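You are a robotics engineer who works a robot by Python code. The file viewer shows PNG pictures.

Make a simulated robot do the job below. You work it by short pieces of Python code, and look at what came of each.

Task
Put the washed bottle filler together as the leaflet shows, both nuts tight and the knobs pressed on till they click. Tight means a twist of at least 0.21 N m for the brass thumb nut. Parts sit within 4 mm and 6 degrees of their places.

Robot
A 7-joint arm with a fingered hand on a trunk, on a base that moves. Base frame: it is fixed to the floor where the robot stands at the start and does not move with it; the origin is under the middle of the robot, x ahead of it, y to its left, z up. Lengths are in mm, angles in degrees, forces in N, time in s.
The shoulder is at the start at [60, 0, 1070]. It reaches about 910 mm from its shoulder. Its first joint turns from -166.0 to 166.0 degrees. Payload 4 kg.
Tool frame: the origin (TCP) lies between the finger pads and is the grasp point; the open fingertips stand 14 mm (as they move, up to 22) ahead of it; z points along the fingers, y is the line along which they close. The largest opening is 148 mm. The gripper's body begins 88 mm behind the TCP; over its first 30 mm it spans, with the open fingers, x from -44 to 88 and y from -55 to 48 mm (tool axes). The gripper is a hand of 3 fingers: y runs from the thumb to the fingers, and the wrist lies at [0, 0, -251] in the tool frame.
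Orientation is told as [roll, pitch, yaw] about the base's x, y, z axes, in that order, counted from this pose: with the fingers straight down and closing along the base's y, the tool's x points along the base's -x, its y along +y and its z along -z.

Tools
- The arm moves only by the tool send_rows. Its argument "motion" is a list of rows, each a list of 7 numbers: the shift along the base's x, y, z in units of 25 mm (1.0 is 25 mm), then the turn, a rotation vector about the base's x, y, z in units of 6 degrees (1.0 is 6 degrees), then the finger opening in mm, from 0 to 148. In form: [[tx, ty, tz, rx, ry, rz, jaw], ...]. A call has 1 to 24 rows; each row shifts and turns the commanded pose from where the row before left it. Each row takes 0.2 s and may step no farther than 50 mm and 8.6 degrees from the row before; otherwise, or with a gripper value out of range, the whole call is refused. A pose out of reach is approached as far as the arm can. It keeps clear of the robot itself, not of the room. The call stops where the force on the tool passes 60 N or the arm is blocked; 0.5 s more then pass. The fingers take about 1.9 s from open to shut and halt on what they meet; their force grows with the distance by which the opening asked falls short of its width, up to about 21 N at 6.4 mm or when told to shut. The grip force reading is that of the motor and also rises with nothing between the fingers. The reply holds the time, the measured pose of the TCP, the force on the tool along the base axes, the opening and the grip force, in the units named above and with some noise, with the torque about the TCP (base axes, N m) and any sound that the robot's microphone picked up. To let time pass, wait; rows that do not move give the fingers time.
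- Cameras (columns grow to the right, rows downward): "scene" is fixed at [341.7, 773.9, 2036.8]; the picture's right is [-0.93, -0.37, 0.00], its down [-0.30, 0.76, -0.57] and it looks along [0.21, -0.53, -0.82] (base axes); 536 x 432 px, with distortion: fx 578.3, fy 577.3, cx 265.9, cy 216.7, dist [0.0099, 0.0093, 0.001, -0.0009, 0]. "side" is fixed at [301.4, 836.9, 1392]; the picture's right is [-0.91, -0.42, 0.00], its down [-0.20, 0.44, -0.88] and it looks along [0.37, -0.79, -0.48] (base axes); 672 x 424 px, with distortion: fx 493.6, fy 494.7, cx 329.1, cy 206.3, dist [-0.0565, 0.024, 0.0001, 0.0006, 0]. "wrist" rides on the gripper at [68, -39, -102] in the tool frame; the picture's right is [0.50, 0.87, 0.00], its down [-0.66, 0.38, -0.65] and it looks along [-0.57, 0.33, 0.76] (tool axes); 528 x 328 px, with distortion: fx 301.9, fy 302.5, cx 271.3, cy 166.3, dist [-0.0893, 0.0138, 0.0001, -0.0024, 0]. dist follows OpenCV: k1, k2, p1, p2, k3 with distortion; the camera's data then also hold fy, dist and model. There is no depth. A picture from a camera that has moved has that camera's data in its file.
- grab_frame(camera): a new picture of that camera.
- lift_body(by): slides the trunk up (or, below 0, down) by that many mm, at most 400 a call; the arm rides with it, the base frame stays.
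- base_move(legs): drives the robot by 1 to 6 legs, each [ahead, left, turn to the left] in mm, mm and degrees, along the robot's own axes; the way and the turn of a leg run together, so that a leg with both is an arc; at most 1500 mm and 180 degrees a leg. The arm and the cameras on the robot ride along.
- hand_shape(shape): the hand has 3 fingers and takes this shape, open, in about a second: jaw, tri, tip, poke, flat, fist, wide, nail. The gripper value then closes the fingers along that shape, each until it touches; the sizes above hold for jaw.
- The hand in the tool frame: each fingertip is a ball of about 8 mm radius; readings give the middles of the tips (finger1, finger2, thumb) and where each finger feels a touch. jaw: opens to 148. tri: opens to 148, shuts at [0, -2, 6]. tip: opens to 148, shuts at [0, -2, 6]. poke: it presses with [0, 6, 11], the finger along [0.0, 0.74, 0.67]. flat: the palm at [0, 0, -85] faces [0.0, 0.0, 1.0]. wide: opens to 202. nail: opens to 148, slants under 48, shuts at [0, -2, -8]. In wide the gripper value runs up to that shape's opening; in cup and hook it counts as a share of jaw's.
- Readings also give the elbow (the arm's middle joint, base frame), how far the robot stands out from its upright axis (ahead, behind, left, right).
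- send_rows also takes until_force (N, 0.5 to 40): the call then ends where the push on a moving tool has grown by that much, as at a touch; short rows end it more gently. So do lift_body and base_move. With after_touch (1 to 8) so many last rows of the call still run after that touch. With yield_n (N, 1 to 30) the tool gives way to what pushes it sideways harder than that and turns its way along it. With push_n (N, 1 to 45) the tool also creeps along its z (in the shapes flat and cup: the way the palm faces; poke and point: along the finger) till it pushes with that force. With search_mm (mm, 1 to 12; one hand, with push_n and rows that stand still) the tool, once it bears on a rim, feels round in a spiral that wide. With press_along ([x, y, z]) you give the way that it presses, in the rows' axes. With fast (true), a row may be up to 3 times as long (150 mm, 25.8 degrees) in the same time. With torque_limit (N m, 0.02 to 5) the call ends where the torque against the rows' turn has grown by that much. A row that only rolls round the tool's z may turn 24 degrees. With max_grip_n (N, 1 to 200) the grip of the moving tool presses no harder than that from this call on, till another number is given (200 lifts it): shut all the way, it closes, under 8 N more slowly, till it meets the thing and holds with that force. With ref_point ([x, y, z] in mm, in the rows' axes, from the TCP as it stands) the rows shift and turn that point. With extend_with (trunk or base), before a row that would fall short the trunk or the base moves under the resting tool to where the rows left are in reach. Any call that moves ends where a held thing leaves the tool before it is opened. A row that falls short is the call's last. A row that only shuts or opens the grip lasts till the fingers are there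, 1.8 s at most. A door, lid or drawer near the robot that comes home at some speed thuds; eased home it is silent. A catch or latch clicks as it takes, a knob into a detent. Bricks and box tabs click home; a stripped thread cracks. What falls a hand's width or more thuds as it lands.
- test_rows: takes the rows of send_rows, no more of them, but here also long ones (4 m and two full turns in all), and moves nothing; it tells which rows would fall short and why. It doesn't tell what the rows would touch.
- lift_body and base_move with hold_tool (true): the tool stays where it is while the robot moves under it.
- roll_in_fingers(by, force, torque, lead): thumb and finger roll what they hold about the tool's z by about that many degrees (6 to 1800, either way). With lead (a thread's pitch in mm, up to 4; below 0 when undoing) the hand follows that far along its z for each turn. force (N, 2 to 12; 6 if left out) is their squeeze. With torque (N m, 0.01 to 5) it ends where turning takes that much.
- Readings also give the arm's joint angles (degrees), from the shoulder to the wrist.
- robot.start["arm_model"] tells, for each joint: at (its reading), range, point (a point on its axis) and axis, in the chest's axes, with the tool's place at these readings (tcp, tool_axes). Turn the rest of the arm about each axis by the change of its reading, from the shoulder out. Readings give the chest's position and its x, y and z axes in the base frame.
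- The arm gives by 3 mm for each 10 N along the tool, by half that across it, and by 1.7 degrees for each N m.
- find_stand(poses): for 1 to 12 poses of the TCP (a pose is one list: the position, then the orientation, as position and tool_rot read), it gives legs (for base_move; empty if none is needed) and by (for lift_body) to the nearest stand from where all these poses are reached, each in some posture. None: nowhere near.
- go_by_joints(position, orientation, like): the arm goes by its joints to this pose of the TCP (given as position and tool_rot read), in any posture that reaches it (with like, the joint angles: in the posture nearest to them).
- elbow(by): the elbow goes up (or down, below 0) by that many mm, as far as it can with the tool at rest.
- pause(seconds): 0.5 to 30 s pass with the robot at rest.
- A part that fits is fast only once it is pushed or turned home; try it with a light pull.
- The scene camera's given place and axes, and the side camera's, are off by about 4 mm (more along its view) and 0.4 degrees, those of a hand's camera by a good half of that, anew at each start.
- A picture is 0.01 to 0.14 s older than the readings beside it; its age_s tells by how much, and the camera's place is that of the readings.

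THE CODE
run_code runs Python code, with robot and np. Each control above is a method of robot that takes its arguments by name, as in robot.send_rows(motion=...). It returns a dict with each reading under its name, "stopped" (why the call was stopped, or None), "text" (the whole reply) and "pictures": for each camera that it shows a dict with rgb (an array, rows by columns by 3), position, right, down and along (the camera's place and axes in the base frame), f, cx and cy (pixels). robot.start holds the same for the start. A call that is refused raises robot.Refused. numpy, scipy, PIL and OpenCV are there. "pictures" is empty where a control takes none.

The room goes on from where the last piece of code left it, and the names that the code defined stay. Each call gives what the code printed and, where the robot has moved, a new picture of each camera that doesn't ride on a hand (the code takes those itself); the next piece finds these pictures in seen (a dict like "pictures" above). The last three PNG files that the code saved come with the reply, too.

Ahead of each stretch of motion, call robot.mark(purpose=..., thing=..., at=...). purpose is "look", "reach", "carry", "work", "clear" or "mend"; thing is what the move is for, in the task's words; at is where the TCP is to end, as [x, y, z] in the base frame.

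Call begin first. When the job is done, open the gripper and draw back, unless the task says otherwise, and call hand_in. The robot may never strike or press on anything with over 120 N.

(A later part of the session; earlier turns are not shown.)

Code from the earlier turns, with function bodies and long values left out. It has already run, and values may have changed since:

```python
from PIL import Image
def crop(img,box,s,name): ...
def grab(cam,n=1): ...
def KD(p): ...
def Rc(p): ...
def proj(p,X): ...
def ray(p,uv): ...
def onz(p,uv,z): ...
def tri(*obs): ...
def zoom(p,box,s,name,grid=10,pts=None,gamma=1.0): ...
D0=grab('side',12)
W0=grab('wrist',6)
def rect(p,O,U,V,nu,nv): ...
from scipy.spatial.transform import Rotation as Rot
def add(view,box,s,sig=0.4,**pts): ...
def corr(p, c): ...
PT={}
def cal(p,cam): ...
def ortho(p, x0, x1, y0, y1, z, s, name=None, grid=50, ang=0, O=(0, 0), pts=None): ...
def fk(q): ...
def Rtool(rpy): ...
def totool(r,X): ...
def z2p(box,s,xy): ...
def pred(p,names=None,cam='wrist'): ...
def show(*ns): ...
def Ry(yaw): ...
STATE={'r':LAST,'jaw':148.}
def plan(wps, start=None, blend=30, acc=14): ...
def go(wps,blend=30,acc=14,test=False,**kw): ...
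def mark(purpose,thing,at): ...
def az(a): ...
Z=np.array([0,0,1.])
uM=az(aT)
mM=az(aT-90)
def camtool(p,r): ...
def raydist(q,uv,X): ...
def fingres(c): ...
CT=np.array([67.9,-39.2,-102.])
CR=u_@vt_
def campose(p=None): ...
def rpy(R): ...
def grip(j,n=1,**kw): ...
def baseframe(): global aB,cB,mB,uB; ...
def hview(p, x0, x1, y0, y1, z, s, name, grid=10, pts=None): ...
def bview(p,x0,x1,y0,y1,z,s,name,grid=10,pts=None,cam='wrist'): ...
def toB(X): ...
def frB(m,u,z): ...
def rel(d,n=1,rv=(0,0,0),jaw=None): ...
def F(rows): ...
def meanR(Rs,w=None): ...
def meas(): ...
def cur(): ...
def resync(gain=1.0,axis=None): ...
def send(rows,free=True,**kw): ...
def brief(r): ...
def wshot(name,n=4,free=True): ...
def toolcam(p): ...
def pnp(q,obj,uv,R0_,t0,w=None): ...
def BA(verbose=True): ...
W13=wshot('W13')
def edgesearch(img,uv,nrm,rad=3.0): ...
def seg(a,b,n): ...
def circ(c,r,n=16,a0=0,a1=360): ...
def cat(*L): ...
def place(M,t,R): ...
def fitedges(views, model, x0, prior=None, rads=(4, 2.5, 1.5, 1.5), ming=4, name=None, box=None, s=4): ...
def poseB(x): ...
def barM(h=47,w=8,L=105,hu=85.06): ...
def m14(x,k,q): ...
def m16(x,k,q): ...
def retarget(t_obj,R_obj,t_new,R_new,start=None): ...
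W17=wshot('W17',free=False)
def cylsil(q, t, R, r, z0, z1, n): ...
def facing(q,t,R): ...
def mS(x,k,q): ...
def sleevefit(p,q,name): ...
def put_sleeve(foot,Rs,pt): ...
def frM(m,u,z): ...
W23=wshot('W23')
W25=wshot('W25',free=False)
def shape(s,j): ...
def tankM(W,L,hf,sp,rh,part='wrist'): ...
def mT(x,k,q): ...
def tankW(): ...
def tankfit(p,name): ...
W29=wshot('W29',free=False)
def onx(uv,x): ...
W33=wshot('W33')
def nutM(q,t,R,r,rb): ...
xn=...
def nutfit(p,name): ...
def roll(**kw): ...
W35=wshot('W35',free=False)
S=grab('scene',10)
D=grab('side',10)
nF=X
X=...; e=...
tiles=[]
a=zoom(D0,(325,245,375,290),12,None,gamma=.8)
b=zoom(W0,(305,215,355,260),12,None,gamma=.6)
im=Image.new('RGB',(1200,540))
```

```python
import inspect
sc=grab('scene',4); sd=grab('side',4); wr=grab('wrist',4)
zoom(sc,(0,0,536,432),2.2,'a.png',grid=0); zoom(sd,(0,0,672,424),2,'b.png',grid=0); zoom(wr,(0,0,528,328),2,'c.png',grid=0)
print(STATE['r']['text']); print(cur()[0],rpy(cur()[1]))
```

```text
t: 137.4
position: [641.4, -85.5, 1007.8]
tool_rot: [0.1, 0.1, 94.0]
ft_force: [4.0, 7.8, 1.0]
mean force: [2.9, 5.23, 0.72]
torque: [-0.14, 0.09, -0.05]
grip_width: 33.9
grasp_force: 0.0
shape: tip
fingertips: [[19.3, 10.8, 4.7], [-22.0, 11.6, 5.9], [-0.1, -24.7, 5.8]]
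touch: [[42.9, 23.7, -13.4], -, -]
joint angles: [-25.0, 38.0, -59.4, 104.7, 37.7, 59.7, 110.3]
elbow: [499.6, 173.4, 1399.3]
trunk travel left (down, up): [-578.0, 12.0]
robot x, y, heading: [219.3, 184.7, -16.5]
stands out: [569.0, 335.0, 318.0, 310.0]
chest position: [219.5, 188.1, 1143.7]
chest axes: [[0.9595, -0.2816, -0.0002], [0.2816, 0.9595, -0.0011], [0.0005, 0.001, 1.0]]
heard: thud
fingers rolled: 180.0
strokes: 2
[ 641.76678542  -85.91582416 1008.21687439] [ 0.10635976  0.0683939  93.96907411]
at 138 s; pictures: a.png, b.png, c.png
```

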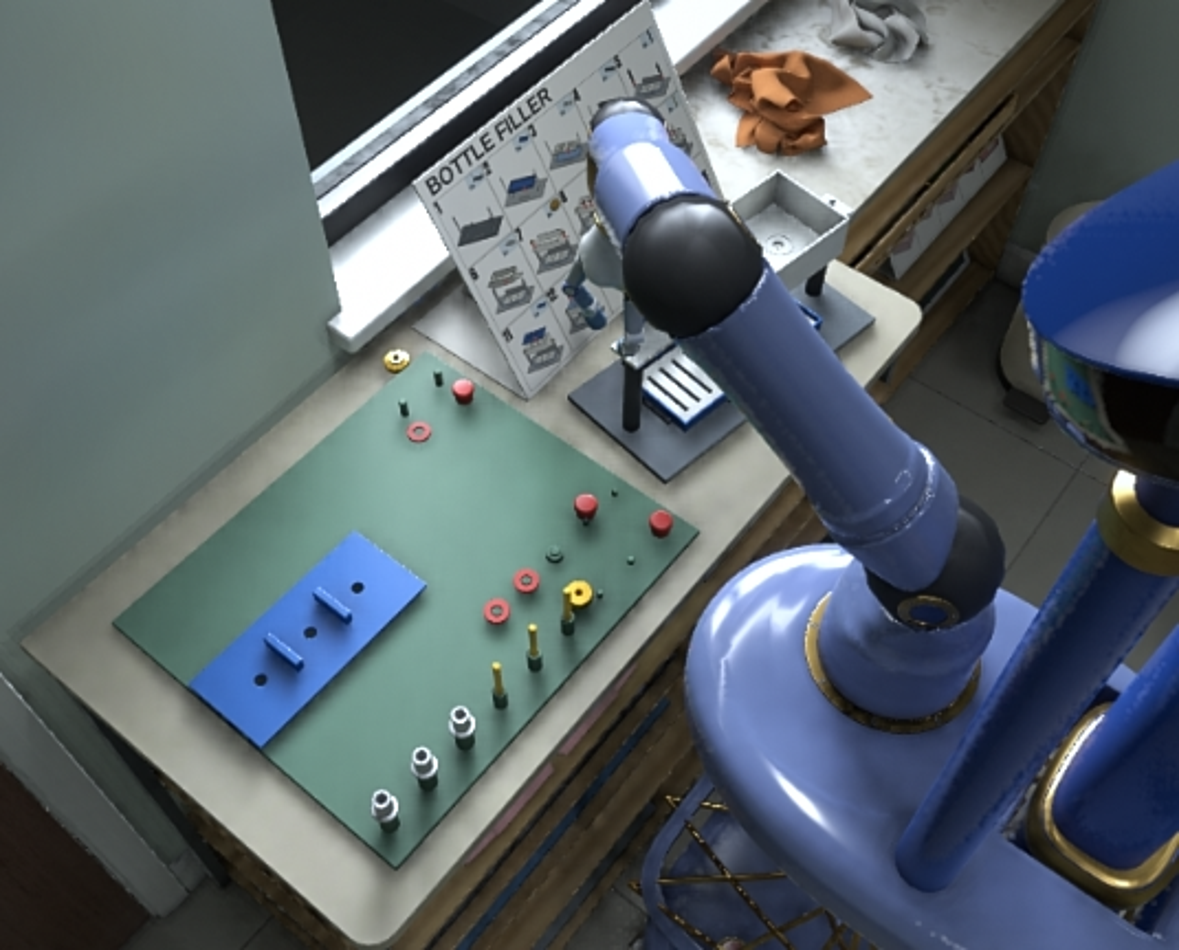

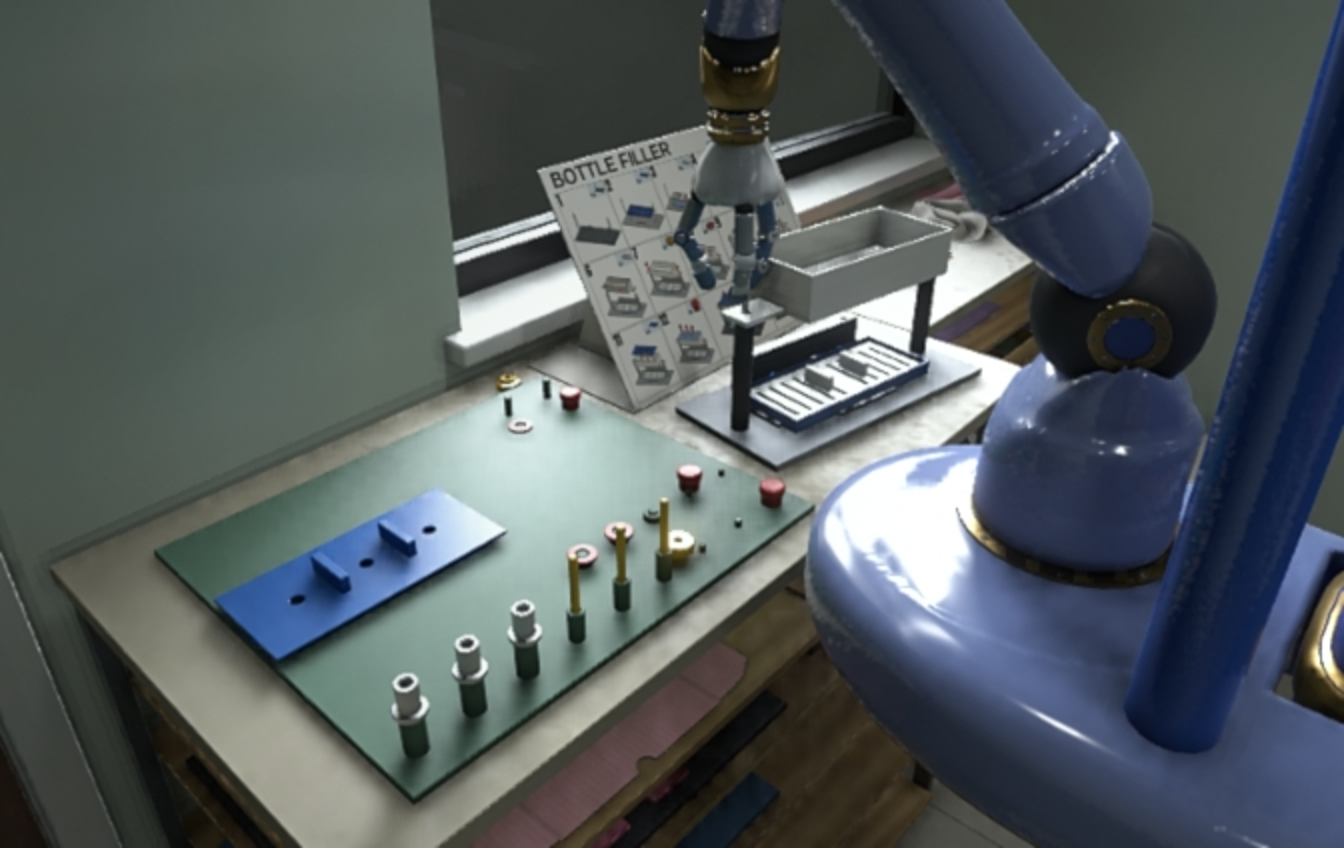

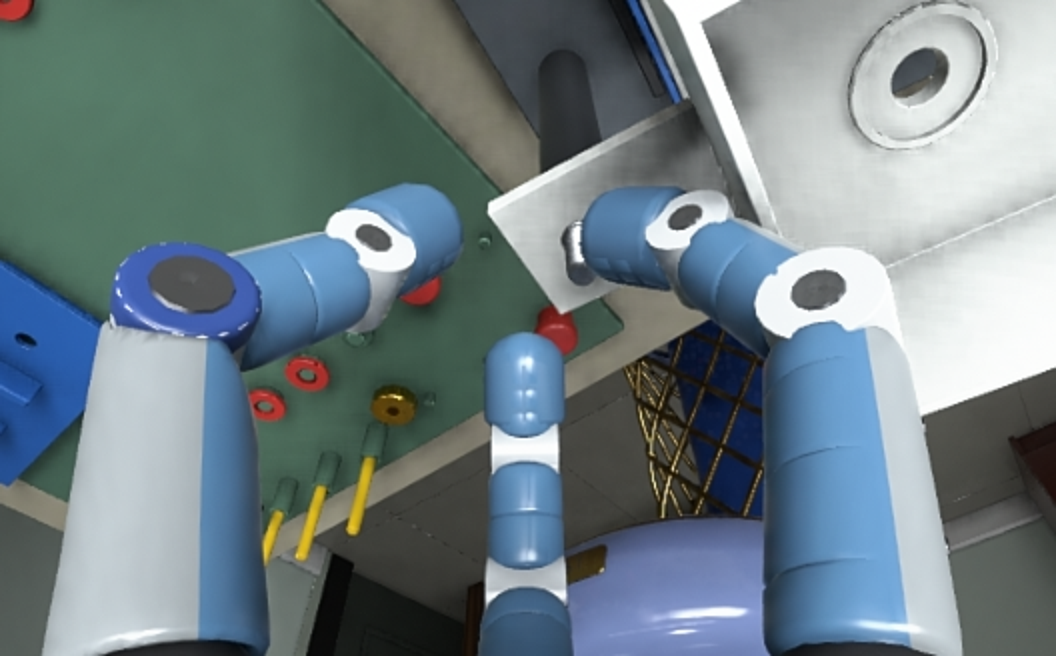

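```python
print(xn)
print(list(PT.keys()))
def toM(p): p=np.asarray(p,float); return np.stack([p@mM,p@uM,p[...,2]],-1)
FAZ=[30,150,270]  # tool-frame azimuth of finger1, finger2, thumb
def fingerpts(r):
    dip=np.interp(r,[8,16,20,27,45,82],[22,28,31,37,53,82]); pip=np.interp(r,[8,16,20,27,45,82],[45,49,51,55,63,74])
    return np.array([[r,6],[dip,-16],[pip,-44],[38,-92]])
def handspheres(r3):
    S=[];L=[]
    for k,(a,r) in enumerate(zip(FAZ,r3)):
        f=fingerpts(r); e=np.array([np.cos(np.radians(a)),np.sin(np.radians(a)),0])
        for i,(r0,r1,n) in enumerate([(8,11,6),(11.5,12,7),(12,12,9)]):
            for s in np.linspace(0,1,n):
                q=f[i]*(1-s)+f[i+1]*s; S.append([*(e*q[0]+[0,0,q[1]]),r0*(1-s)+r1*s]); L.append(f'f{k}s{i}')
    for z in (-94,-110,-130):
        for a in range(0,360,15): S.append([42*np.cos(np.radians(a)),42*np.sin(np.radians(a)),z,6]); L.append('body')
    for z in (-160,-190,-220,-251): S.append([0,0,z,44]); L.append('wrist')
    S.append([68,-39,-108,22]); L.append('cam')
    return np.array(S),np.array(L)
def dbox(P,lo,hi):
    lo=np.array(lo,float);hi=np.array(hi,float); q=np.maximum(lo-P,P-hi); return np.linalg.norm(np.maximum(q,0),axis=1)+np.minimum(q.max(1),0)
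def dcyl(P,c,r,z0,z1):
    q=np.c_[np.hypot(P[:,0]-c[0],P[:,1]-c[1])-r,np.maximum(z0-P[:,2],P[:,2]-z1)]; return np.linalg.norm(np.maximum(q,0),axis=1)+np.minimum(q.max(1),0)
OB=dict(sill=942,sillz=(854,880),peg1=(845,198),peg2=(846,258),matfar=891)
def obstacles(P):
    M=toM(P); d={}
    d['mat']=dbox(M,(480,171,800),(OB['matfar'],700,828)); d['table']=M[:,2]-822.5
    d['sill']=dbox(M,(OB['sill'],-600,OB['sillz'][0]),(1100,242,OB['sillz'][1])); d['wall']=981-M[:,0]
    d['peg1']=dcyl(M,OB['peg1'],4,800,854); d['peg2']=dcyl(M,OB['peg2'],4,800,854); d['knobC']=dcyl(M,(808,196),12.5,800,850.5)
    t=np.array([0.574,1])/np.hypot(.574,1); q=M[:,[0,2]]-[748,830]; Lf=np.c_[q@t,M[:,1],q@[t[1],-t[0]]]
    d['leaf']=dbox(Lf,(-10,-300,-2),(300,147,4))
    return d
def clear(t,R,r3,show=False,skip=()):
    S,L=handspheres(r3); P=t+S[:,:3]@R.T; out={}
    for k,d in obstacles(P).items():
        c=d-S[:,3]; i=c.argmin(); out[k]=(round(c[i],1),L[i])
    if show: print(out)
    return out
def pinchR(azd,th):
    # finger1 is the idle one and points to azimuth azd; hand leans back from it by th
    e=az(azd); ax=np.cross(e,Z); return Rot.from_rotvec(ax*np.radians(th)).as_matrix()@Ry(azd-150)
E3=np.array([np.cos(np.radians(30)),np.sin(np.radians(30)),0])
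def pinchT(P,R,r=26): return P-R@(-E3*r/2+np.array([0,0,6]))
Pn=frM(908,207,831.3)
for dy in (-25,-15,-8,0):
  for th in (42,46,50,54):
    R=pinchR(-17.5+dy,th); t=pinchT(Pn,R); o=clear(t,R,[29,29,29]); print(dy,th,{k:v for k,v in o.items() if v[0]<12})
print(R[:,2], R@E3)
```

```text
[580.68953835  92.61948833 844.09581281  14.11814715   4.33599912]
['bFL', 'bNL', 'bNR', 'barh1', 'barh2', 'ear1', 'ear2', 'gr1', 'gr3', 'gr4', 'knobA', 'knobB', 'knobC', 'lid2', 'lid3', 'lid4', 'lidh1', 'lidh2', 'lidh3', 'mat1', 'mat2', 'mat3', 'noz1', 'noz2', 'noz3', 'nutA', 'nutB', 'pinR', 'postL', 'postR', 'ringA', 'ringB', 'ringC', 'rod1', 'rod2', 'rod3', 'slvA', 'slvB', 'tk1', 'tk2', 'tk3', 'tk4', 'tr1', 'tr3', 'tr4', 'pinL', 'tr2', 'bFR', 'pinRf', 'postLf', 'postRf', 'tFR', 'tNR', 'th1', 'th2', 'th3']
-25 42 {'mat': (np.float64(-3.5), np.str_('f1s0')), 'table': (np.float64(-0.2), np.str_('f1s0')), 'sill': (np.float64(-2.3), np.str_('f0s0')), 'peg1': (np.float64(1.0), np.str_('f1s1'))}
-25 46 {'mat': (np.float64(-3.9), np.str_('f1s0')), 'table': (np.float64(-0.3), np.str_('f1s0')), 'sill': (np.float64(-0.4), np.str_('f0s0')), 'peg1': (np.float64(-1.7), np.str_('f1s2'))}
-25 50 {'mat': (np.float64(-4.2), np.str_('f1s0')), 'table': (np.float64(-0.3), np.str_('f1s0')), 'sill': (np.float64(1.5), np.str_('f0s0')), 'peg1': (np.float64(-3.8), np.str_('f1s2')), 'knobC': (np.float64(9.7), np.str_('f1s2'))}
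-25 54 {'mat': (np.float64(-4.6), np.str_('f1s0')), 'table': (np.float64(-0.4), np.str_('f1s0')), 'sill': (np.float64(3.6), np.str_('f0s0')), 'peg1': (np.float64(-4.5), np.str_('f1s2')), 'peg2': (np.float64(11.3), np.str_('f2s2')), 'knobC': (np.float64(5.7), np.str_('f1s2'))}
-15 42 {'mat': (np.float64(-1.5), np.str_('f1s0')), 'table': (np.float64(-0.2), np.str_('f1s0')), 'sill': (np.float64(-4.1), np.str_('f0s0')), 'peg1': (np.float64(10.2), np.str_('f1s2'))}
-15 46 {'mat': (np.float64(-2.2), np.str_('f1s0')), 'table': (np.float64(-0.3), np.str_('f1s0')), 'sill': (np.float64(-2.2), np.str_('f0s0')), 'peg1': (np.float64(7.7), np.str_('f1s2')), 'peg2': (np.float64(9.8), np.str_('f2s2'))}
-15 50 {'mat': (np.float64(-2.8), np.str_('f1s0')), 'table': (np.float64(-0.3), np.str_('f1s0')), 'sill': (np.float64(-0.1), np.str_('f0s0')), 'peg1': (np.float64(5.4), np.str_('f1s2')), 'peg2': (np.float64(5.4), np.str_('f2s2'))}
-15 54 {'mat': (np.float64(-3.5), np.str_('f1s0')), 'table': (np.float64(-0.4), np.str_('f2s0')), 'sill': (np.float64(2.2), np.str_('f0s0')), 'peg1': (np.float64(3.9), np.str_('f1s2')), 'peg2': (np.float64(1.3), np.str_('f2s2')), 'knobC': (np.float64(10.2), np.str_('f1s2'))}
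-8 42 {'mat': (np.float64(-0.3), np.str_('f1s0')), 'table': (np.float64(-0.2), np.str_('f1s0')), 'sill': (np.float64(-4.9), np.str_('f0s0')), 'peg2': (np.float64(7.8), np.str_('f2s2'))}
-8 46 {'mat': (np.float64(-1.0), np.str_('f1s0')), 'table': (np.float64(-0.3), np.str_('f2s0')), 'sill': (np.float64(-2.9), np.str_('f0s0')), 'peg2': (np.float64(3.9), np.str_('f2s2'))}
-8 50 {'mat': (np.float64(-1.6), np.str_('f1s0')), 'table': (np.float64(-0.3), np.str_('f1s0')), 'sill': (np.float64(-0.7), np.str_('f0s0')), 'peg2': (np.float64(-0.3), np.str_('f2s2'))}
-8 54 {'mat': (np.float64(-2.3), np.str_('f1s0')), 'table': (np.float64(-0.4), np.str_('f1s0')), 'sill': (np.float64(1.6), np.str_('f0s0')), 'peg1': (np.float64(10.4), np.str_('f1s2')), 'peg2': (np.float64(-4.0), np.str_('f2s2')), 'knobC': (np.float64(11.3), np.str_('body'))}
0 42 {'mat': (np.float64(1.5), np.str_('f1s0')), 'table': (np.float64(-0.2), np.str_('f1s0')), 'sill': (np.float64(-5.2), np.str_('f0s0')), 'peg2': (np.float64(2.3), np.str_('f2s1'))}
0 46 {'mat': (np.float64(0.5), np.str_('f1s0')), 'table': (np.float64(-0.3), np.str_('f1s0')), 'sill': (np.float64(-3.2), np.str_('f0s0')), 'peg2': (np.float64(-1.1), np.str_('f2s2'))}
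0 50 {'mat': (np.float64(-0.5), np.str_('f1s0')), 'table': (np.float64(-0.3), np.str_('f1s0')), 'sill': (np.float64(-1.0), np.str_('f0s0')), 'peg2': (np.float64(-4.3), np.str_('f2s2'))}
0 54 {'mat': (np.float64(-1.5), np.str_('f1s0')), 'table': (np.float64(-0.4), np.str_('f1s0')), 'sill': (np.float64(1.3), np.str_('f0s0')), 'peg2': (np.float64(-6.9), np.str_('f2s2')), 'knobC': (np.float64(10.1), np.str_('body'))}
[ 0.77157322 -0.2432761  -0.58778525] [ 0.56058076 -0.17675043  0.80901699]
at 138 s; pictures: none, as the robot has not moved
```

```python
def fmt(o,lim=14): return ' '.join(f'{k}:{float(v[0])}({v[1]})' for k,v in o.items() if v[0]<lim)
Pn=frM(908,207,840.4)
for dy in (-25,-20,-15,-8,0):
  for th in (46,50,54,58):
    R=pinchR(-17.5+dy,th); t=pinchT(Pn,R,19); print(dy,th,fmt(clear(t,R,[24,24,24])))
```

```text
-25 46 mat:4.5(f1s0) table:8.1(f1s0) sill:4.9(f0s0) peg1:-0.6(f1s1)
-25 50 mat:4.1(f1s0) table:8.0(f1s0) sill:6.5(f0s0) peg1:-3.0(f1s1) knobC:13.0(f1s2)
-25 54 mat:3.7(f1s0) table:7.9(f1s0) sill:8.2(f0s0) peg1:-4.5(f1s1) knobC:9.2(f1s2)
-25 58 mat:3.4(f1s0) table:7.8(f1s0) sill:9.9(f0s0) peg1:-5.5(f1s2) peg2:10.3(f2s2) knobC:5.5(f1s2)
-20 46 mat:4.9(f1s0) table:8.1(f1s0) sill:4.1(f0s0) peg1:4.0(f1s1)
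-20 50 mat:4.5(f1s0) table:8.0(f1s0) sill:5.8(f0s0) peg1:2.2(f1s1) peg2:13.1(f2s2)
-20 54 mat:4.2(f1s0) table:7.9(f2s0) sill:7.5(f0s0) peg1:0.2(f1s2) peg2:9.1(f2s2) knobC:11.3(f1s2)
-20 58 mat:3.8(f1s0) table:7.8(f1s0) sill:9.3(f0s0) peg1:-1.3(f1s2) peg2:5.3(f2s2) knobC:6.8(f1s2)
-15 46 mat:5.5(f1s0) table:8.1(f1s0) sill:3.5(f0s0) peg1:9.0(f1s1) peg2:12.5(f2s2)
-15 50 mat:5.2(f1s0) table:8.0(f1s0) sill:5.2(f0s0) peg1:7.0(f1s2) peg2:8.6(f2s2)
-15 54 mat:4.7(f1s0) table:7.9(f1s0) sill:7.0(f0s0) peg1:5.0(f1s2) peg2:4.7(f2s2) knobC:13.8(f1s2)
-15 58 mat:4.0(f1s0) table:7.8(f1s0) sill:8.9(f0s0) peg1:3.3(f1s2) peg2:0.6(f2s2) knobC:9.3(f1s2)
-8 46 mat:6.6(f1s0) table:8.1(f1s0) sill:3.0(f0s0) peg2:7.0(f2s2)
-8 50 mat:5.9(f1s0) table:8.0(f1s0) sill:4.7(f0s0) peg1:13.9(f1s2) peg2:3.2(f2s2)
-8 54 mat:5.2(f1s0) table:7.9(f2s0) sill:6.5(f0s0) peg1:11.7(f1s2) peg2:-0.3(f2s2)
-8 58 mat:4.5(f1s0) table:7.8(f1s0) sill:8.4(f0s0) peg1:10.1(f1s2) peg2:-4.6(f2s2) knobC:10.7(body)
0 46 mat:7.8(f2s0) table:8.1(f1s0) sill:2.7(f0s0) peg2:2.0(f2s1) leaf:12.0(body)
0 50 mat:7.1(f1s0) table:8.0(f1s0) sill:4.5(f0s0) peg2:-1.0(f2s1) leaf:12.0(body)
0 54 mat:6.1(f1s0) table:7.9(f1s0) sill:6.3(f0s0) peg2:-3.6(f2s2) leaf:12.0(body)
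0 58 mat:5.1(f1s0) table:7.8(f1s0) sill:8.2(f0s0) peg2:-6.7(f2s2) knobC:9.3(body) leaf:12.0(body)
at 138 s; pictures: none, as the robot has not moved
```

```python
def simrows(rows,start=None):
    p,R=start or cur(); out=[]
    for r in rows:
        p=p+np.array(r[:3])*25; R=Rot.from_rotvec(np.radians(np.array(r[3:6])*6)).as_matrix()@R; out.append((p,R,r[6]))
    return out
def slerp(Ra,Rb,s): return Rot.from_rotvec(Rot.from_matrix(Rb@Ra.T).as_rotvec()*s).as_matrix()@Ra
AZP=-17.5-14; TH1=49
Rp=pinchR(AZP,TH1); tp=pinchT(frM(908,207,840.4),Rp,19); th_=tp+45*Z-22*mM
p0,R0=cur(); STATE['jaw']=30.5
wps=[(p0+uB*10+Z*8,None,None,14),(p0+uB*45+Z*22,None,None,30),(frM(745,255,1000),slerp(R0,Rp,.6),None,45),(th_,Rp,None,35)]
rows=plan(wps,blend=[8,25,60]); print(len(rows))
for p,R,j in simrows(rows): print(toM(p).round(0),rpy(R).round(0),fmt(clear(p,R,[j/2+8]*3),40))
print(robot.test_rows(motion=rows[:24])['text'])
```

```text
17
[ 639.  121. 1015.] [0. 0. 0.] 
[ 642.  138. 1023.] [0. 0. 0.] 
[ 649.  158. 1028.] [-1. -0.  2.] 
[ 660.  170. 1026.] [-5. -1.  7.] 
[ 673.  184. 1022.] [-9. -1. 14.] 
[ 686.  197. 1018.] [-13.  -1.  20.] 
[ 700.  210. 1014.] [-17.  -1.  26.] 
[ 713.  223. 1009.] [-22.   0.  33.] 
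[ 727.  232. 1004.] [-26.   1.  39.] 
[741. 239. 997.] [-29.   3.  45.] 
[763. 243. 985.] [-33.   6.  51.] 
[791. 239. 967.] [-36.   8.  57.] 
[817. 231. 948.] [-39.  11.  62.] 
[843. 222. 929.] [-42.  14.  67.] 
[866. 214. 912.] [-44.  16.  72.] peg1:37.7(f1s0) leaf:27.7(f1s1)
[881. 209. 902.] [-45.  18.  75.] peg1:33.1(f1s0) peg2:38.9(f2s1) leaf:24.1(f1s1)
[888. 207. 897.] [-46.  19.  76.] sill:38.3(f0s0) peg1:31.6(f1s1) peg2:35.5(f2s1) leaf:24.6(f1s2)
every row is in reach
fingertips at the last pose, as now bent (base frame): [[923.0, -84.0, 909.0], [892.0, -89.0, 883.0], [915.0, -53.0, 883.0]]
at 138 s; pictures: scene, side
```

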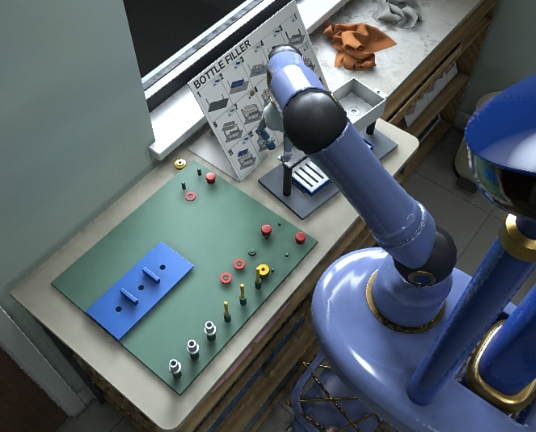

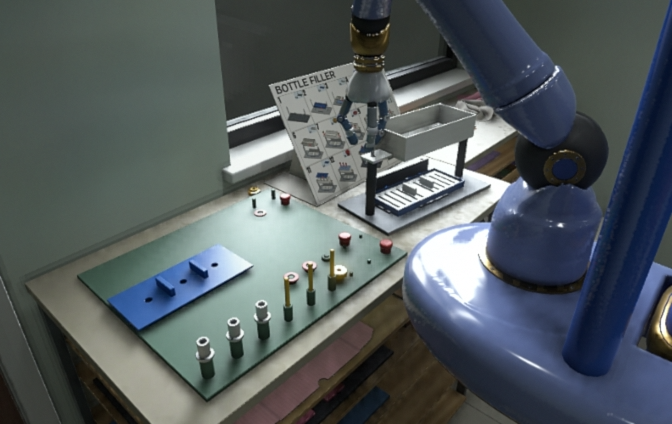

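```python
import types,builtins
used=set()
def names(c):
    s=set(c.co_names)
    for k in c.co_consts:
        if isinstance(k,types.CodeType): s|=names(k)
    return s
G=globals()
for k,v in list(G.items()):
    if isinstance(v,types.FunctionType) and v.__globals__ is G:
        used|={n for n in names(v.__code__) if n in G and not isinstance(G[n],(types.FunctionType,types.ModuleType,type))}
print(sorted(used))
```

```text
['AM', 'CAL', 'CR', 'CT', 'E3', 'FAZ', 'LEVEL', 'OB', 'OBS', 'PT', 'R0', 'RB', 'Rbar', 'STATE', 'THF', 'TIPS', 'TRH', 'TSP', 'TW', 'VERT', 'VIEWS', 'VSIG', 'WT', 'Z', 'ZFIX', 'aB', 'aBar', 'bc', 'cB', 'mB', 'mM', 'q', 'robot', 'uB', 'uM', 'x', 'xd', 'xn', 'xs']
at 138 s; pictures: none, as the robot has not moved
```

```python
Rstart=R0.copy(); R0=np.diag([-1.,1.,-1.]); print(rpy(Rstart), rpy(Rp), np.allclose(Rp,pinchR(AZP,TH1)))
assert np.allclose(Rp,pinchR(AZP,TH1)) and abs(rpy(Rstart)[2]-94)<1
mark('mend','fallen brass thumb nut',th_)
r=send(rows); print(r['joint_angles'] if 'joint_angles' in r else r.keys(), r['fingertips'])
W36=wshot('W36'); zoom(W36,(0,0,528,328),2.5,'a.png',grid=20,pts=proj(cal(W36,'wrist'),[nF,frM(942,207,854),frM(942,207,880),frM(845,198,854),frM(846,258,854),frM(891,207,828)]))
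```

```text
[ 0.10635976  0.0683939  93.96907411] [  29.90683289   40.81340313 -170.15132093] True
t 141.6 pos [906.4, -71.4, 895.4] rot [29.4, 40.9, -170.4] F [0.0, 0.5, -0.2] T [-0.02, 0.0, 0.02] w 30.8 gf 0.0
   track err [-2.3 -2.7 -0.9] [-0.45  0.07 -0.24]
dict_keys(['stopped', 'text', 't', 'position', 'tool_rot', 'ft_force', 'torque', 'grip_width', 'grasp_force', 'shape', 'fingertips', 'joint angles', 'elbow', "joints allow a turn about the tool's z of", 'trunk travel left (down, up)', 'robot x, y, heading', 'stands out', 'chest position', 'chest axes', 'pictures']) [[19.7, 12.0, 6.5], [-19.1, 11.0, 6.5], [-0.6, -23.4, 6.0]]
at 142 s; pictures: scene, side, a.png
```

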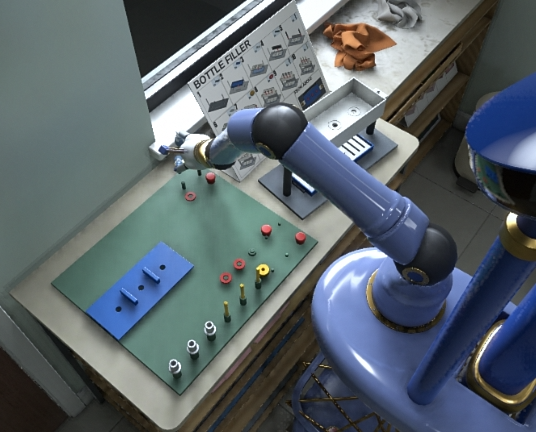

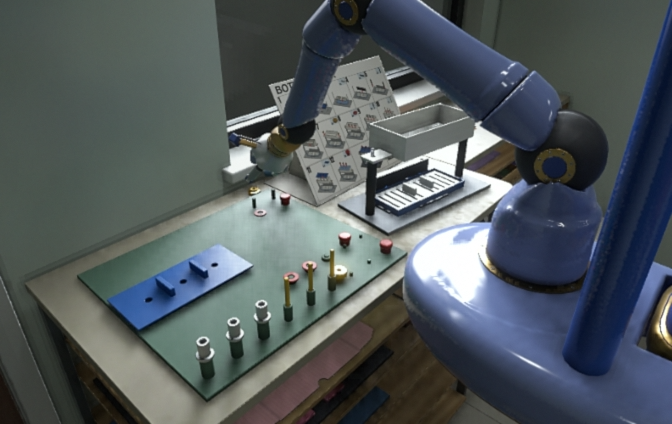

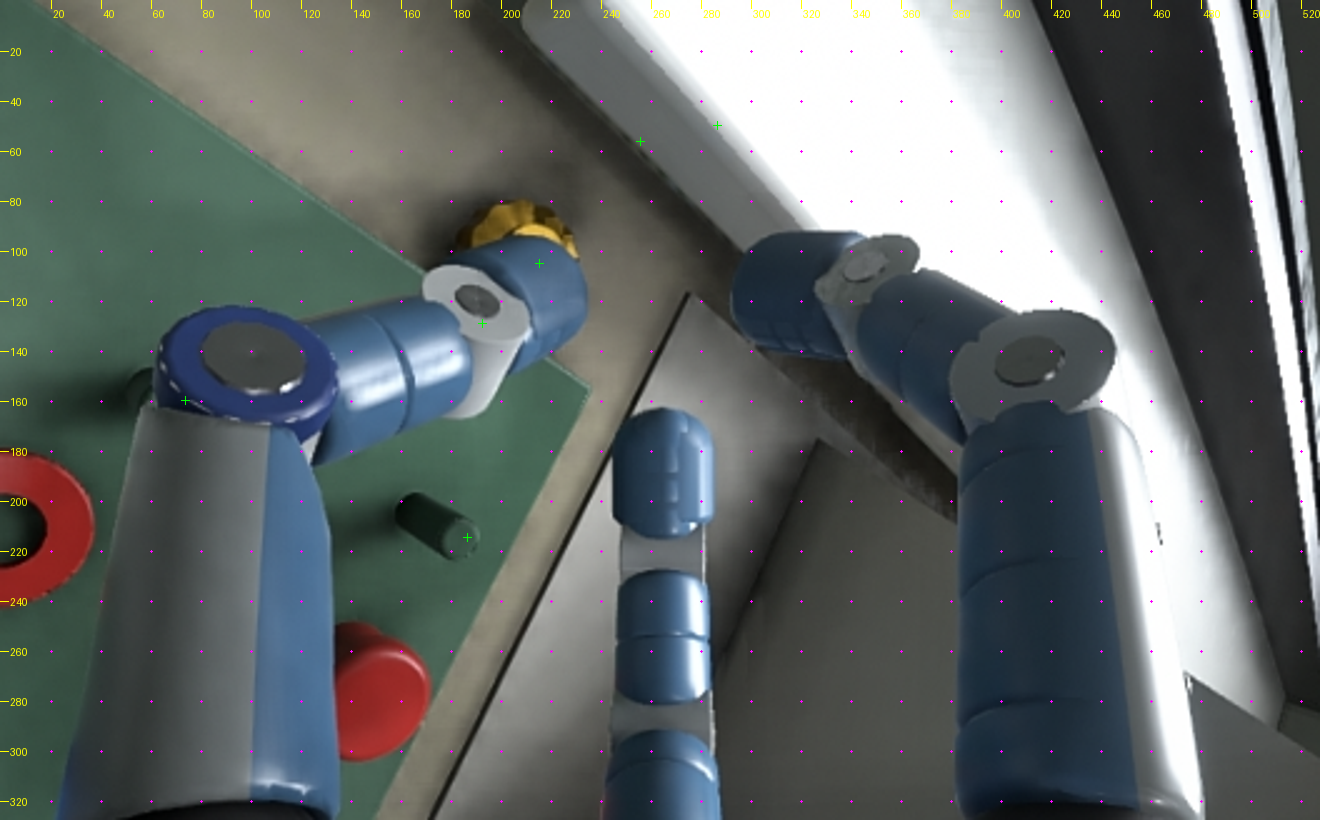

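```python
print(STATE['r']['text'])
c36=cal(W36,'wrist')
print('peg1 top',toM(onz(c36,[183.5,215.5],854)),'peg1 base',toM(onz(c36,[165,204],828)),'mat corner',toM(onz(c36,[235,153.5],828)),'edge',toM(onz(c36,[[60,33],[160,103]],828)))
print('sill low',toM(onz(c36,[[215,20],[280,84]],854)),'sill top',toM(onz(c36,[[250,20],[310,78]],880)))
def ring(c,r,n=24,R=np.eye(3)): a=np.linspace(0,2*np.pi,n,endpoint=False); return np.array(c)+np.c_[r*np.cos(a),r*np.sin(a),0*a]@R.T
zoom(c36,(165,65,255,135),12,'a.png',grid=10,pts=proj(c36,np.r_[ring(nF-5.7*Z,14.3),ring(nF,9.5,12)]),gamma=.8)
def camat(t,R):
    p=dict(W36); p['position']=t+R@CT; p['right'],p['down'],p['along']=CR@R.T; return cal(p,'wrist')
for dz,dm in ((45,-22),(30,-10),(25,0),(20,-5),(15,0),(12,-5),(0,0),(20,-25),(20,-40)):
    print(dz,dm,proj(camat(tp+dz*Z+dm*mM,Rp),[nF]).round(0))
```

```text
t: 141.6
position: [906.4, -71.4, 895.4]
tool_rot: [29.4, 40.9, -170.4]
ft_force: [0.0, 0.5, -0.2]
torque: [-0.02, 0.0, 0.02]
grip_width: 30.8
grasp_force: 0.0
shape: tip
fingertips: [[19.7, 12.0, 6.5], [-19.1, 11.0, 6.5], [-0.6, -23.4, 6.0]]
joint angles: [-11.7, 54.4, -17.2, 95.6, 10.5, -15.3, 71.4]
elbow: [567.3, 136.2, 1311.8]
joints allow a turn about the tool's z of: [230.0, -360.0]
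trunk travel left (down, up): [-578.0, 12.0]
robot x, y, heading: [219.3, 184.7, -16.5]
stands out: [766.0, 335.0, 317.0, 310.0]
chest position: [219.3, 187.0, 1143.2]
chest axes: [[0.9595, -0.2818, -0.0001], [0.2818, 0.9595, -0.0001], [0.0001, 0.0001, 1.0]]
peg1 top [843.82237632 199.31163057 854.        ] peg1 base [843.83610496 199.02589865 828.        ] mat corner [893.40048336 171.53721591 828.        ] edge [[893.15799867 287.71348807 828.        ]
 [892.75599101 231.52211943 828.        ]]
sill low [[939.79133572 237.86823758 854.        ]
 [940.6478717  182.81210832 854.        ]] sill top [[937.43095974 232.39083674 880.        ]
 [941.62137403 184.53166794 880.        ]]
45 -22 [[216. 109.]]
30 -10 [[220. 127.]]
25 0 [[217. 143.]]
20 -5 [[226. 136.]]
15 0 [[227. 145.]]
12 -5 [[235. 137.]]
0 0 [[244. 148.]]
20 -25 [[243. 104.]]
20 -40 [[255.  81.]]
at 142 s; pictures: a.png
```

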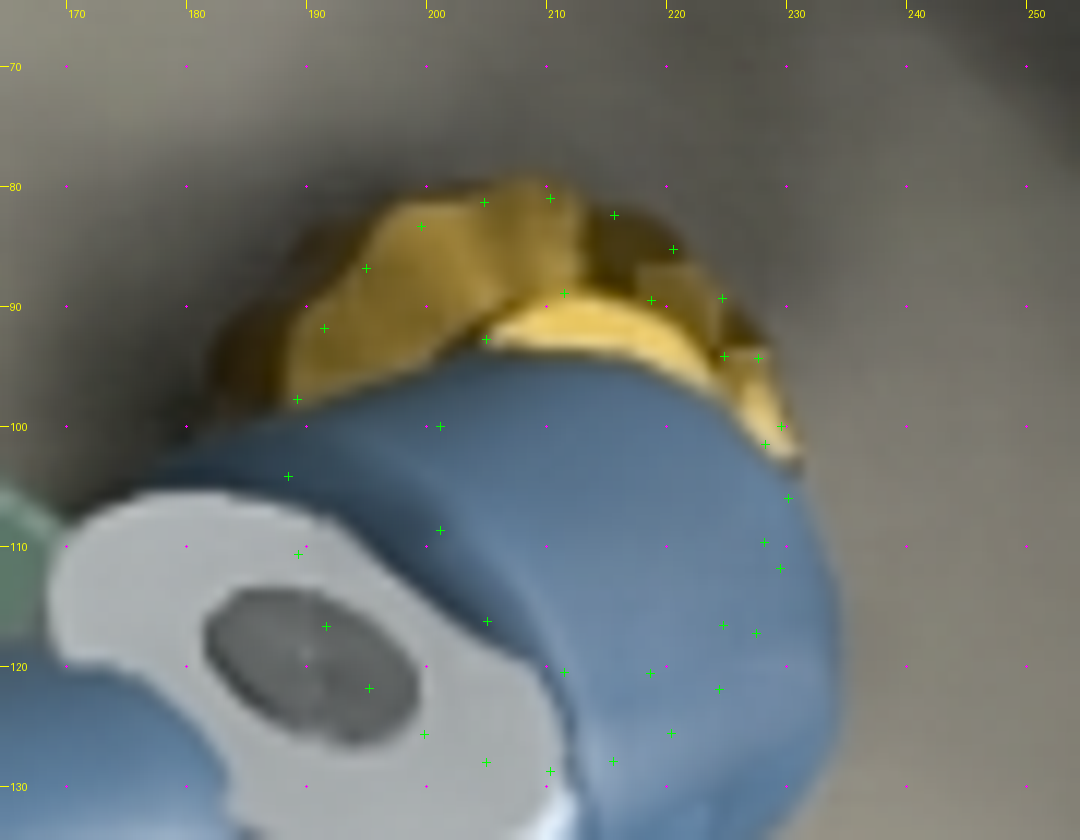

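```python
resync(1); OB.update(sill=940,peg1=(843.8,199.2),matfar=893)
tp=pinchT(frM(908,207,840.4),Rp,19); w=tp+11*Z-3*mM
rows=plan([(w,Rp,None,20)],acc=10)
for p,R,j in simrows(rows): print(toM(p).round(0),fmt(clear(p,R,[j/2+8]*3),20))
mark('mend','fallen brass thumb nut',w); r=send(rows)
W37=wshot('W37'); c37=cal(W37,'wrist')
zoom(c37,(185,85,315,215),7,'a.png',grid=10,pts=proj(c37,np.r_[ring(nF-5.7*Z,14.3),ring(nF,9.5,12),ring(nF,4.35,8)]),gamma=.8)
zoom(c37,(0,0,528,328),2.5,'b.png',grid=0)
```

```text
[890. 204. 889.] 
[897. 205. 878.] sill:18.0(f0s0)
[904. 206. 867.] mat:18.8(f1s0) sill:9.2(f0s0) peg1:15.5(f1s1) peg2:15.6(f2s1)
[907. 207. 863.] mat:14.5(f1s0) table:19.3(f1s0) sill:6.2(f0s0) peg1:13.4(f1s1) peg2:14.0(f2s1)
t 142.9 pos [927.9, -75.8, 864.5] rot [30.1, 40.9, -170.0] F [0.4, -0.8, 0.2] T [0.0, -0.02, 0.0] w 30.8 gf 0.0
   track err [ 1.2 -0.8  2.4] [0.19 0.11 0.1 ]
at 143 s; pictures: scene, side, a.png, b.png
```

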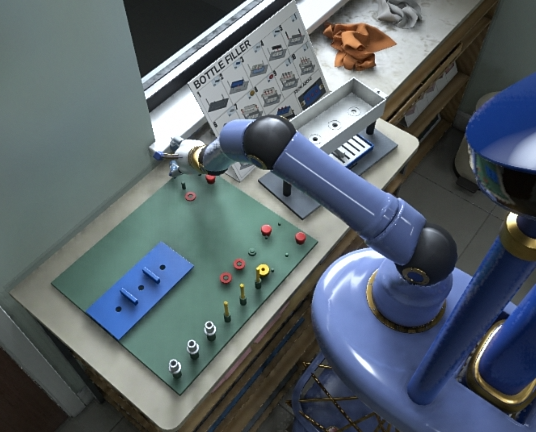

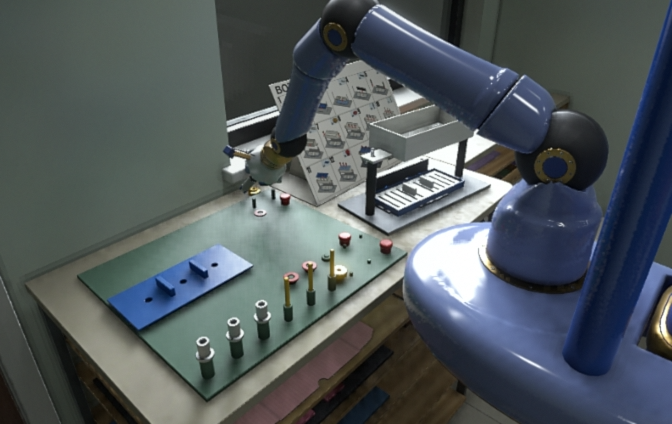

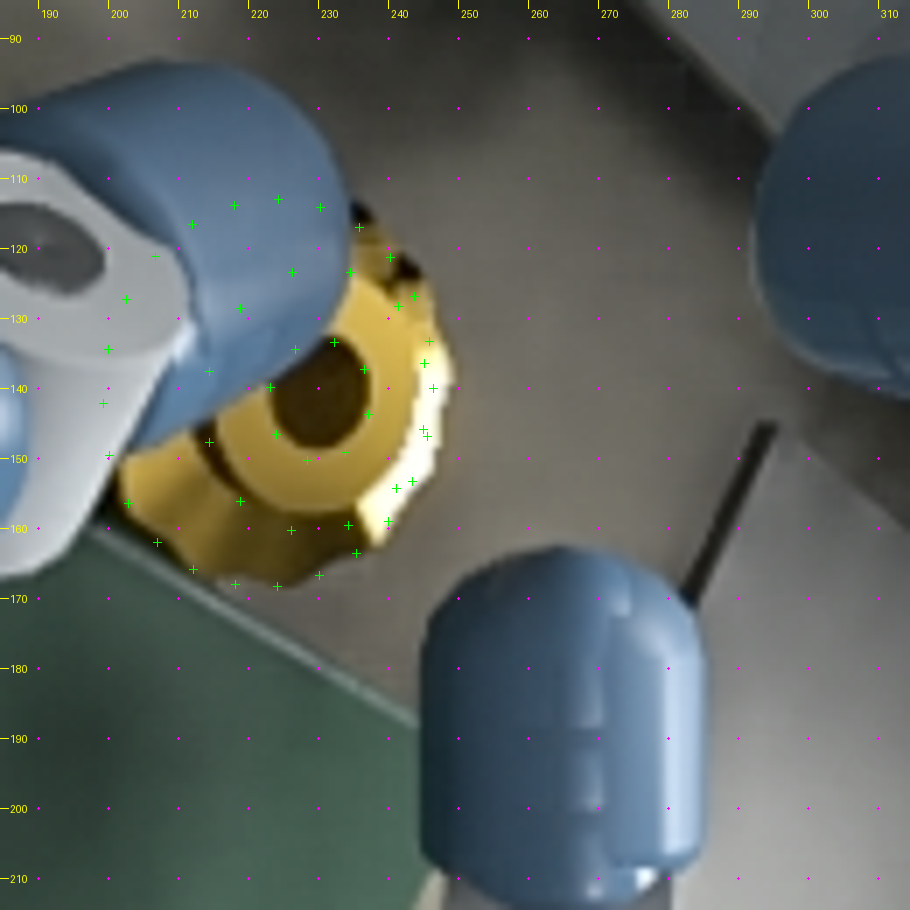

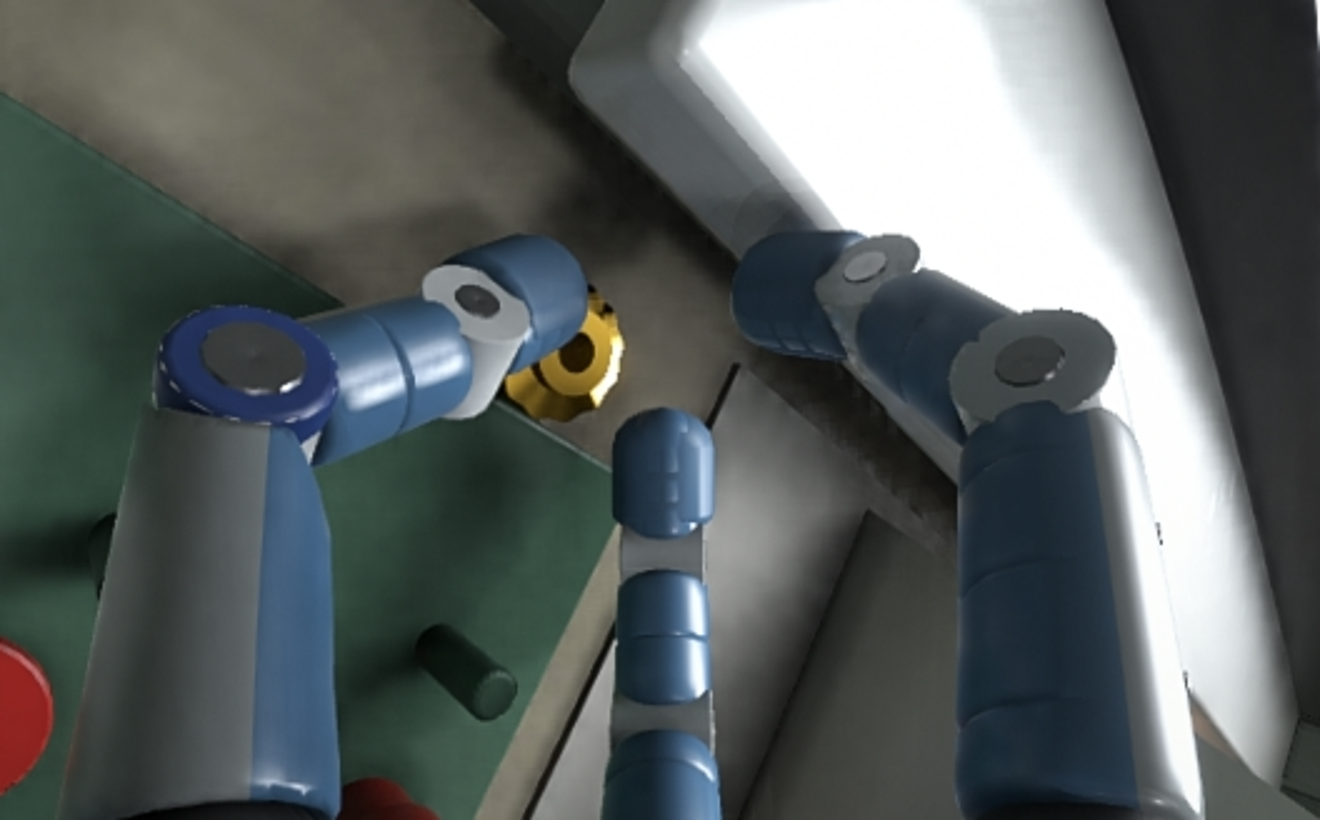

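```python
c37['rgbf']=W37['rgbf'] if 'rgbf' in W37 else W37['rgb'].astype(float)
def hubM(x,k,q):
    c=np.array([x[0],x[1],838.5]); X,T=cat(circ(c,x[2],36),circ(c,x[3],48)); return X,T
X,T=hubM([*nF[:2],4.3,9],0,c37); uv=proj(c37,X); vis=(uv[:,1]>149-(uv[:,0]-200)*0.6+3)&(uv[:,1]>124)
xx=fitedges([c37],lambda x,k,q:tuple(a[vis] for a in hubM(x,k,q)),[nF[0],nF[1]+.3,4.3,9],rads=(3,2,1.2,1.2),name='a.png')
nF2=np.array([xx[0],xx[1],838.5]); print(toM(nF2), campose(W37)[0], cur()[0])
t_,R_=campose(W37); tips=np.array(STATE['r']['fingertips']); print(toM(t_+tips@R_.T))
print('mat corner/edge',toM(onz(c37,[[210,168.5],[240,185.5]],828)), toM(onz(c37,[197,278.5],854)))
```

```text
fit [929.11 -75.87   4.21   8.79] sd [0.05 0.06 0.05 0.06] n 59 med 0.11 out 0
[908.91795892 207.03335236 838.5       ] [927.72070573 -76.24570438 864.37468033] [927.16824907 -75.85865392 863.23728068]
[[926.97935223 200.89148184 877.57666461]
 [900.85636978 188.2959934  851.78163681]
 [909.20061857 226.45208849 851.19348783]]
mat corner/edge [[892.96650324 203.5592266  828.        ]
 [893.48274754 180.8901372  828.        ]] [844.37585986 199.03593949 854.        ]
at 143 s; pictures: a.png
```

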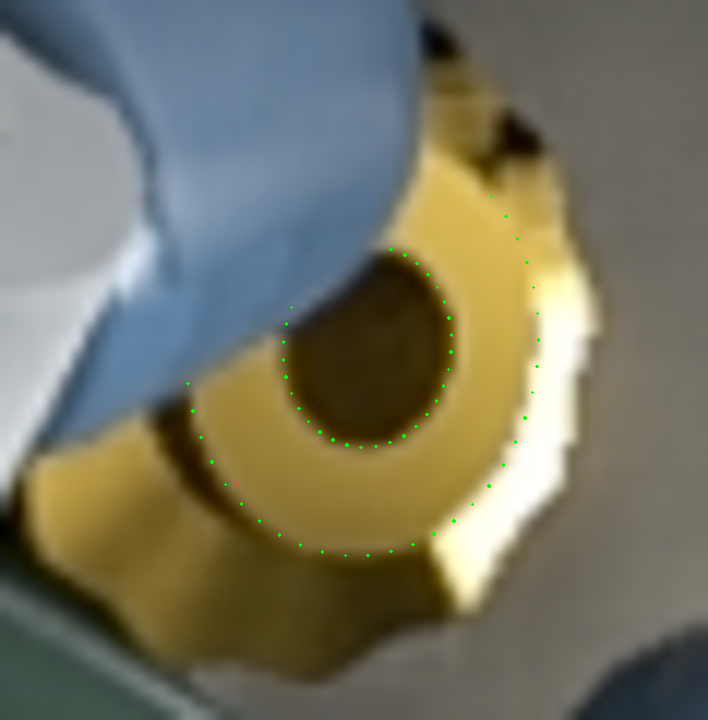

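```python
tgt=pinchT(nF2+1.9*Z,Rp,18.5); d=tgt-campose(W37)[0]; print(d)
rows=rel([d[0],d[1],d[2]+5],2)+rel([0,0,-3],2)+rel([0,0,-4],4)
mark('mend','fallen brass thumb nut',tgt); r=send(rows,until_force=2); print(r['stopped']); print(r['text'])
W38=wshot('W38',free=False); c38=cal(W38,'wrist')
t_,R_=campose(W38); tips=np.array(r['fingertips']); print(toM(t_+tips@R_.T))
zoom(c38,(185,85,315,215),7,'a.png',grid=10,pts=proj(c38,np.r_[ring(nF2,8.8,12),ring(nF2,4.2,8)]),gamma=.8)
```

```text
[  2.69920015  -0.42477817 -13.05726254]
t 145.0 pos [929.4, -76.1, 849.2] rot [30.1, 40.9, -170.0] F [-0.4, -0.3, 0.5] T [-0.03, 0.02, 0.01] w 30.8 gf 0.0
   | touch: [-, [-21.4, 5.0, 9.8], -]
   track err [ 0.5 -0.7  1.2] [0.14 0.05 0.11]
None
t: 145.0
position: [929.4, -76.1, 849.2]
tool_rot: [30.1, 40.9, -170.0]
ft_force: [-0.4, -0.3, 0.5]
torque: [-0.03, 0.02, 0.01]
grip_width: 30.8
grasp_force: 0.0
shape: tip
fingertips: [[19.7, 12.0, 6.5], [-19.1, 11.0, 6.5], [-0.6, -23.4, 6.0]]
touch: [-, [-21.4, 5.0, 9.8], -]
joint angles: [-11.8, 63.5, -17.6, 86.8, 13.2, -15.4, 71.4]
elbow: [592.5, 134.7, 1262.2]
joints allow a turn about the tool's z of: [230.0, -360.0]
trunk travel left (down, up): [-578.0, 12.0]
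robot x, y, heading: [219.3, 184.6, -16.5]
stands out: [789.0, 335.0, 316.0, 310.0]
chest position: [219.2, 186.9, 1143.3]
chest axes: [[0.9595, -0.2818, -0.0001], [0.2818, 0.9595, -0.0001], [0.0001, 0.0, 1.0]]
[[929.71305463 201.02173561 862.60640683]
 [903.58873972 188.40245222 836.82436158]
 [911.91088861 226.56312693 836.22042164]]
at 145 s; pictures: scene, side, a.png
```

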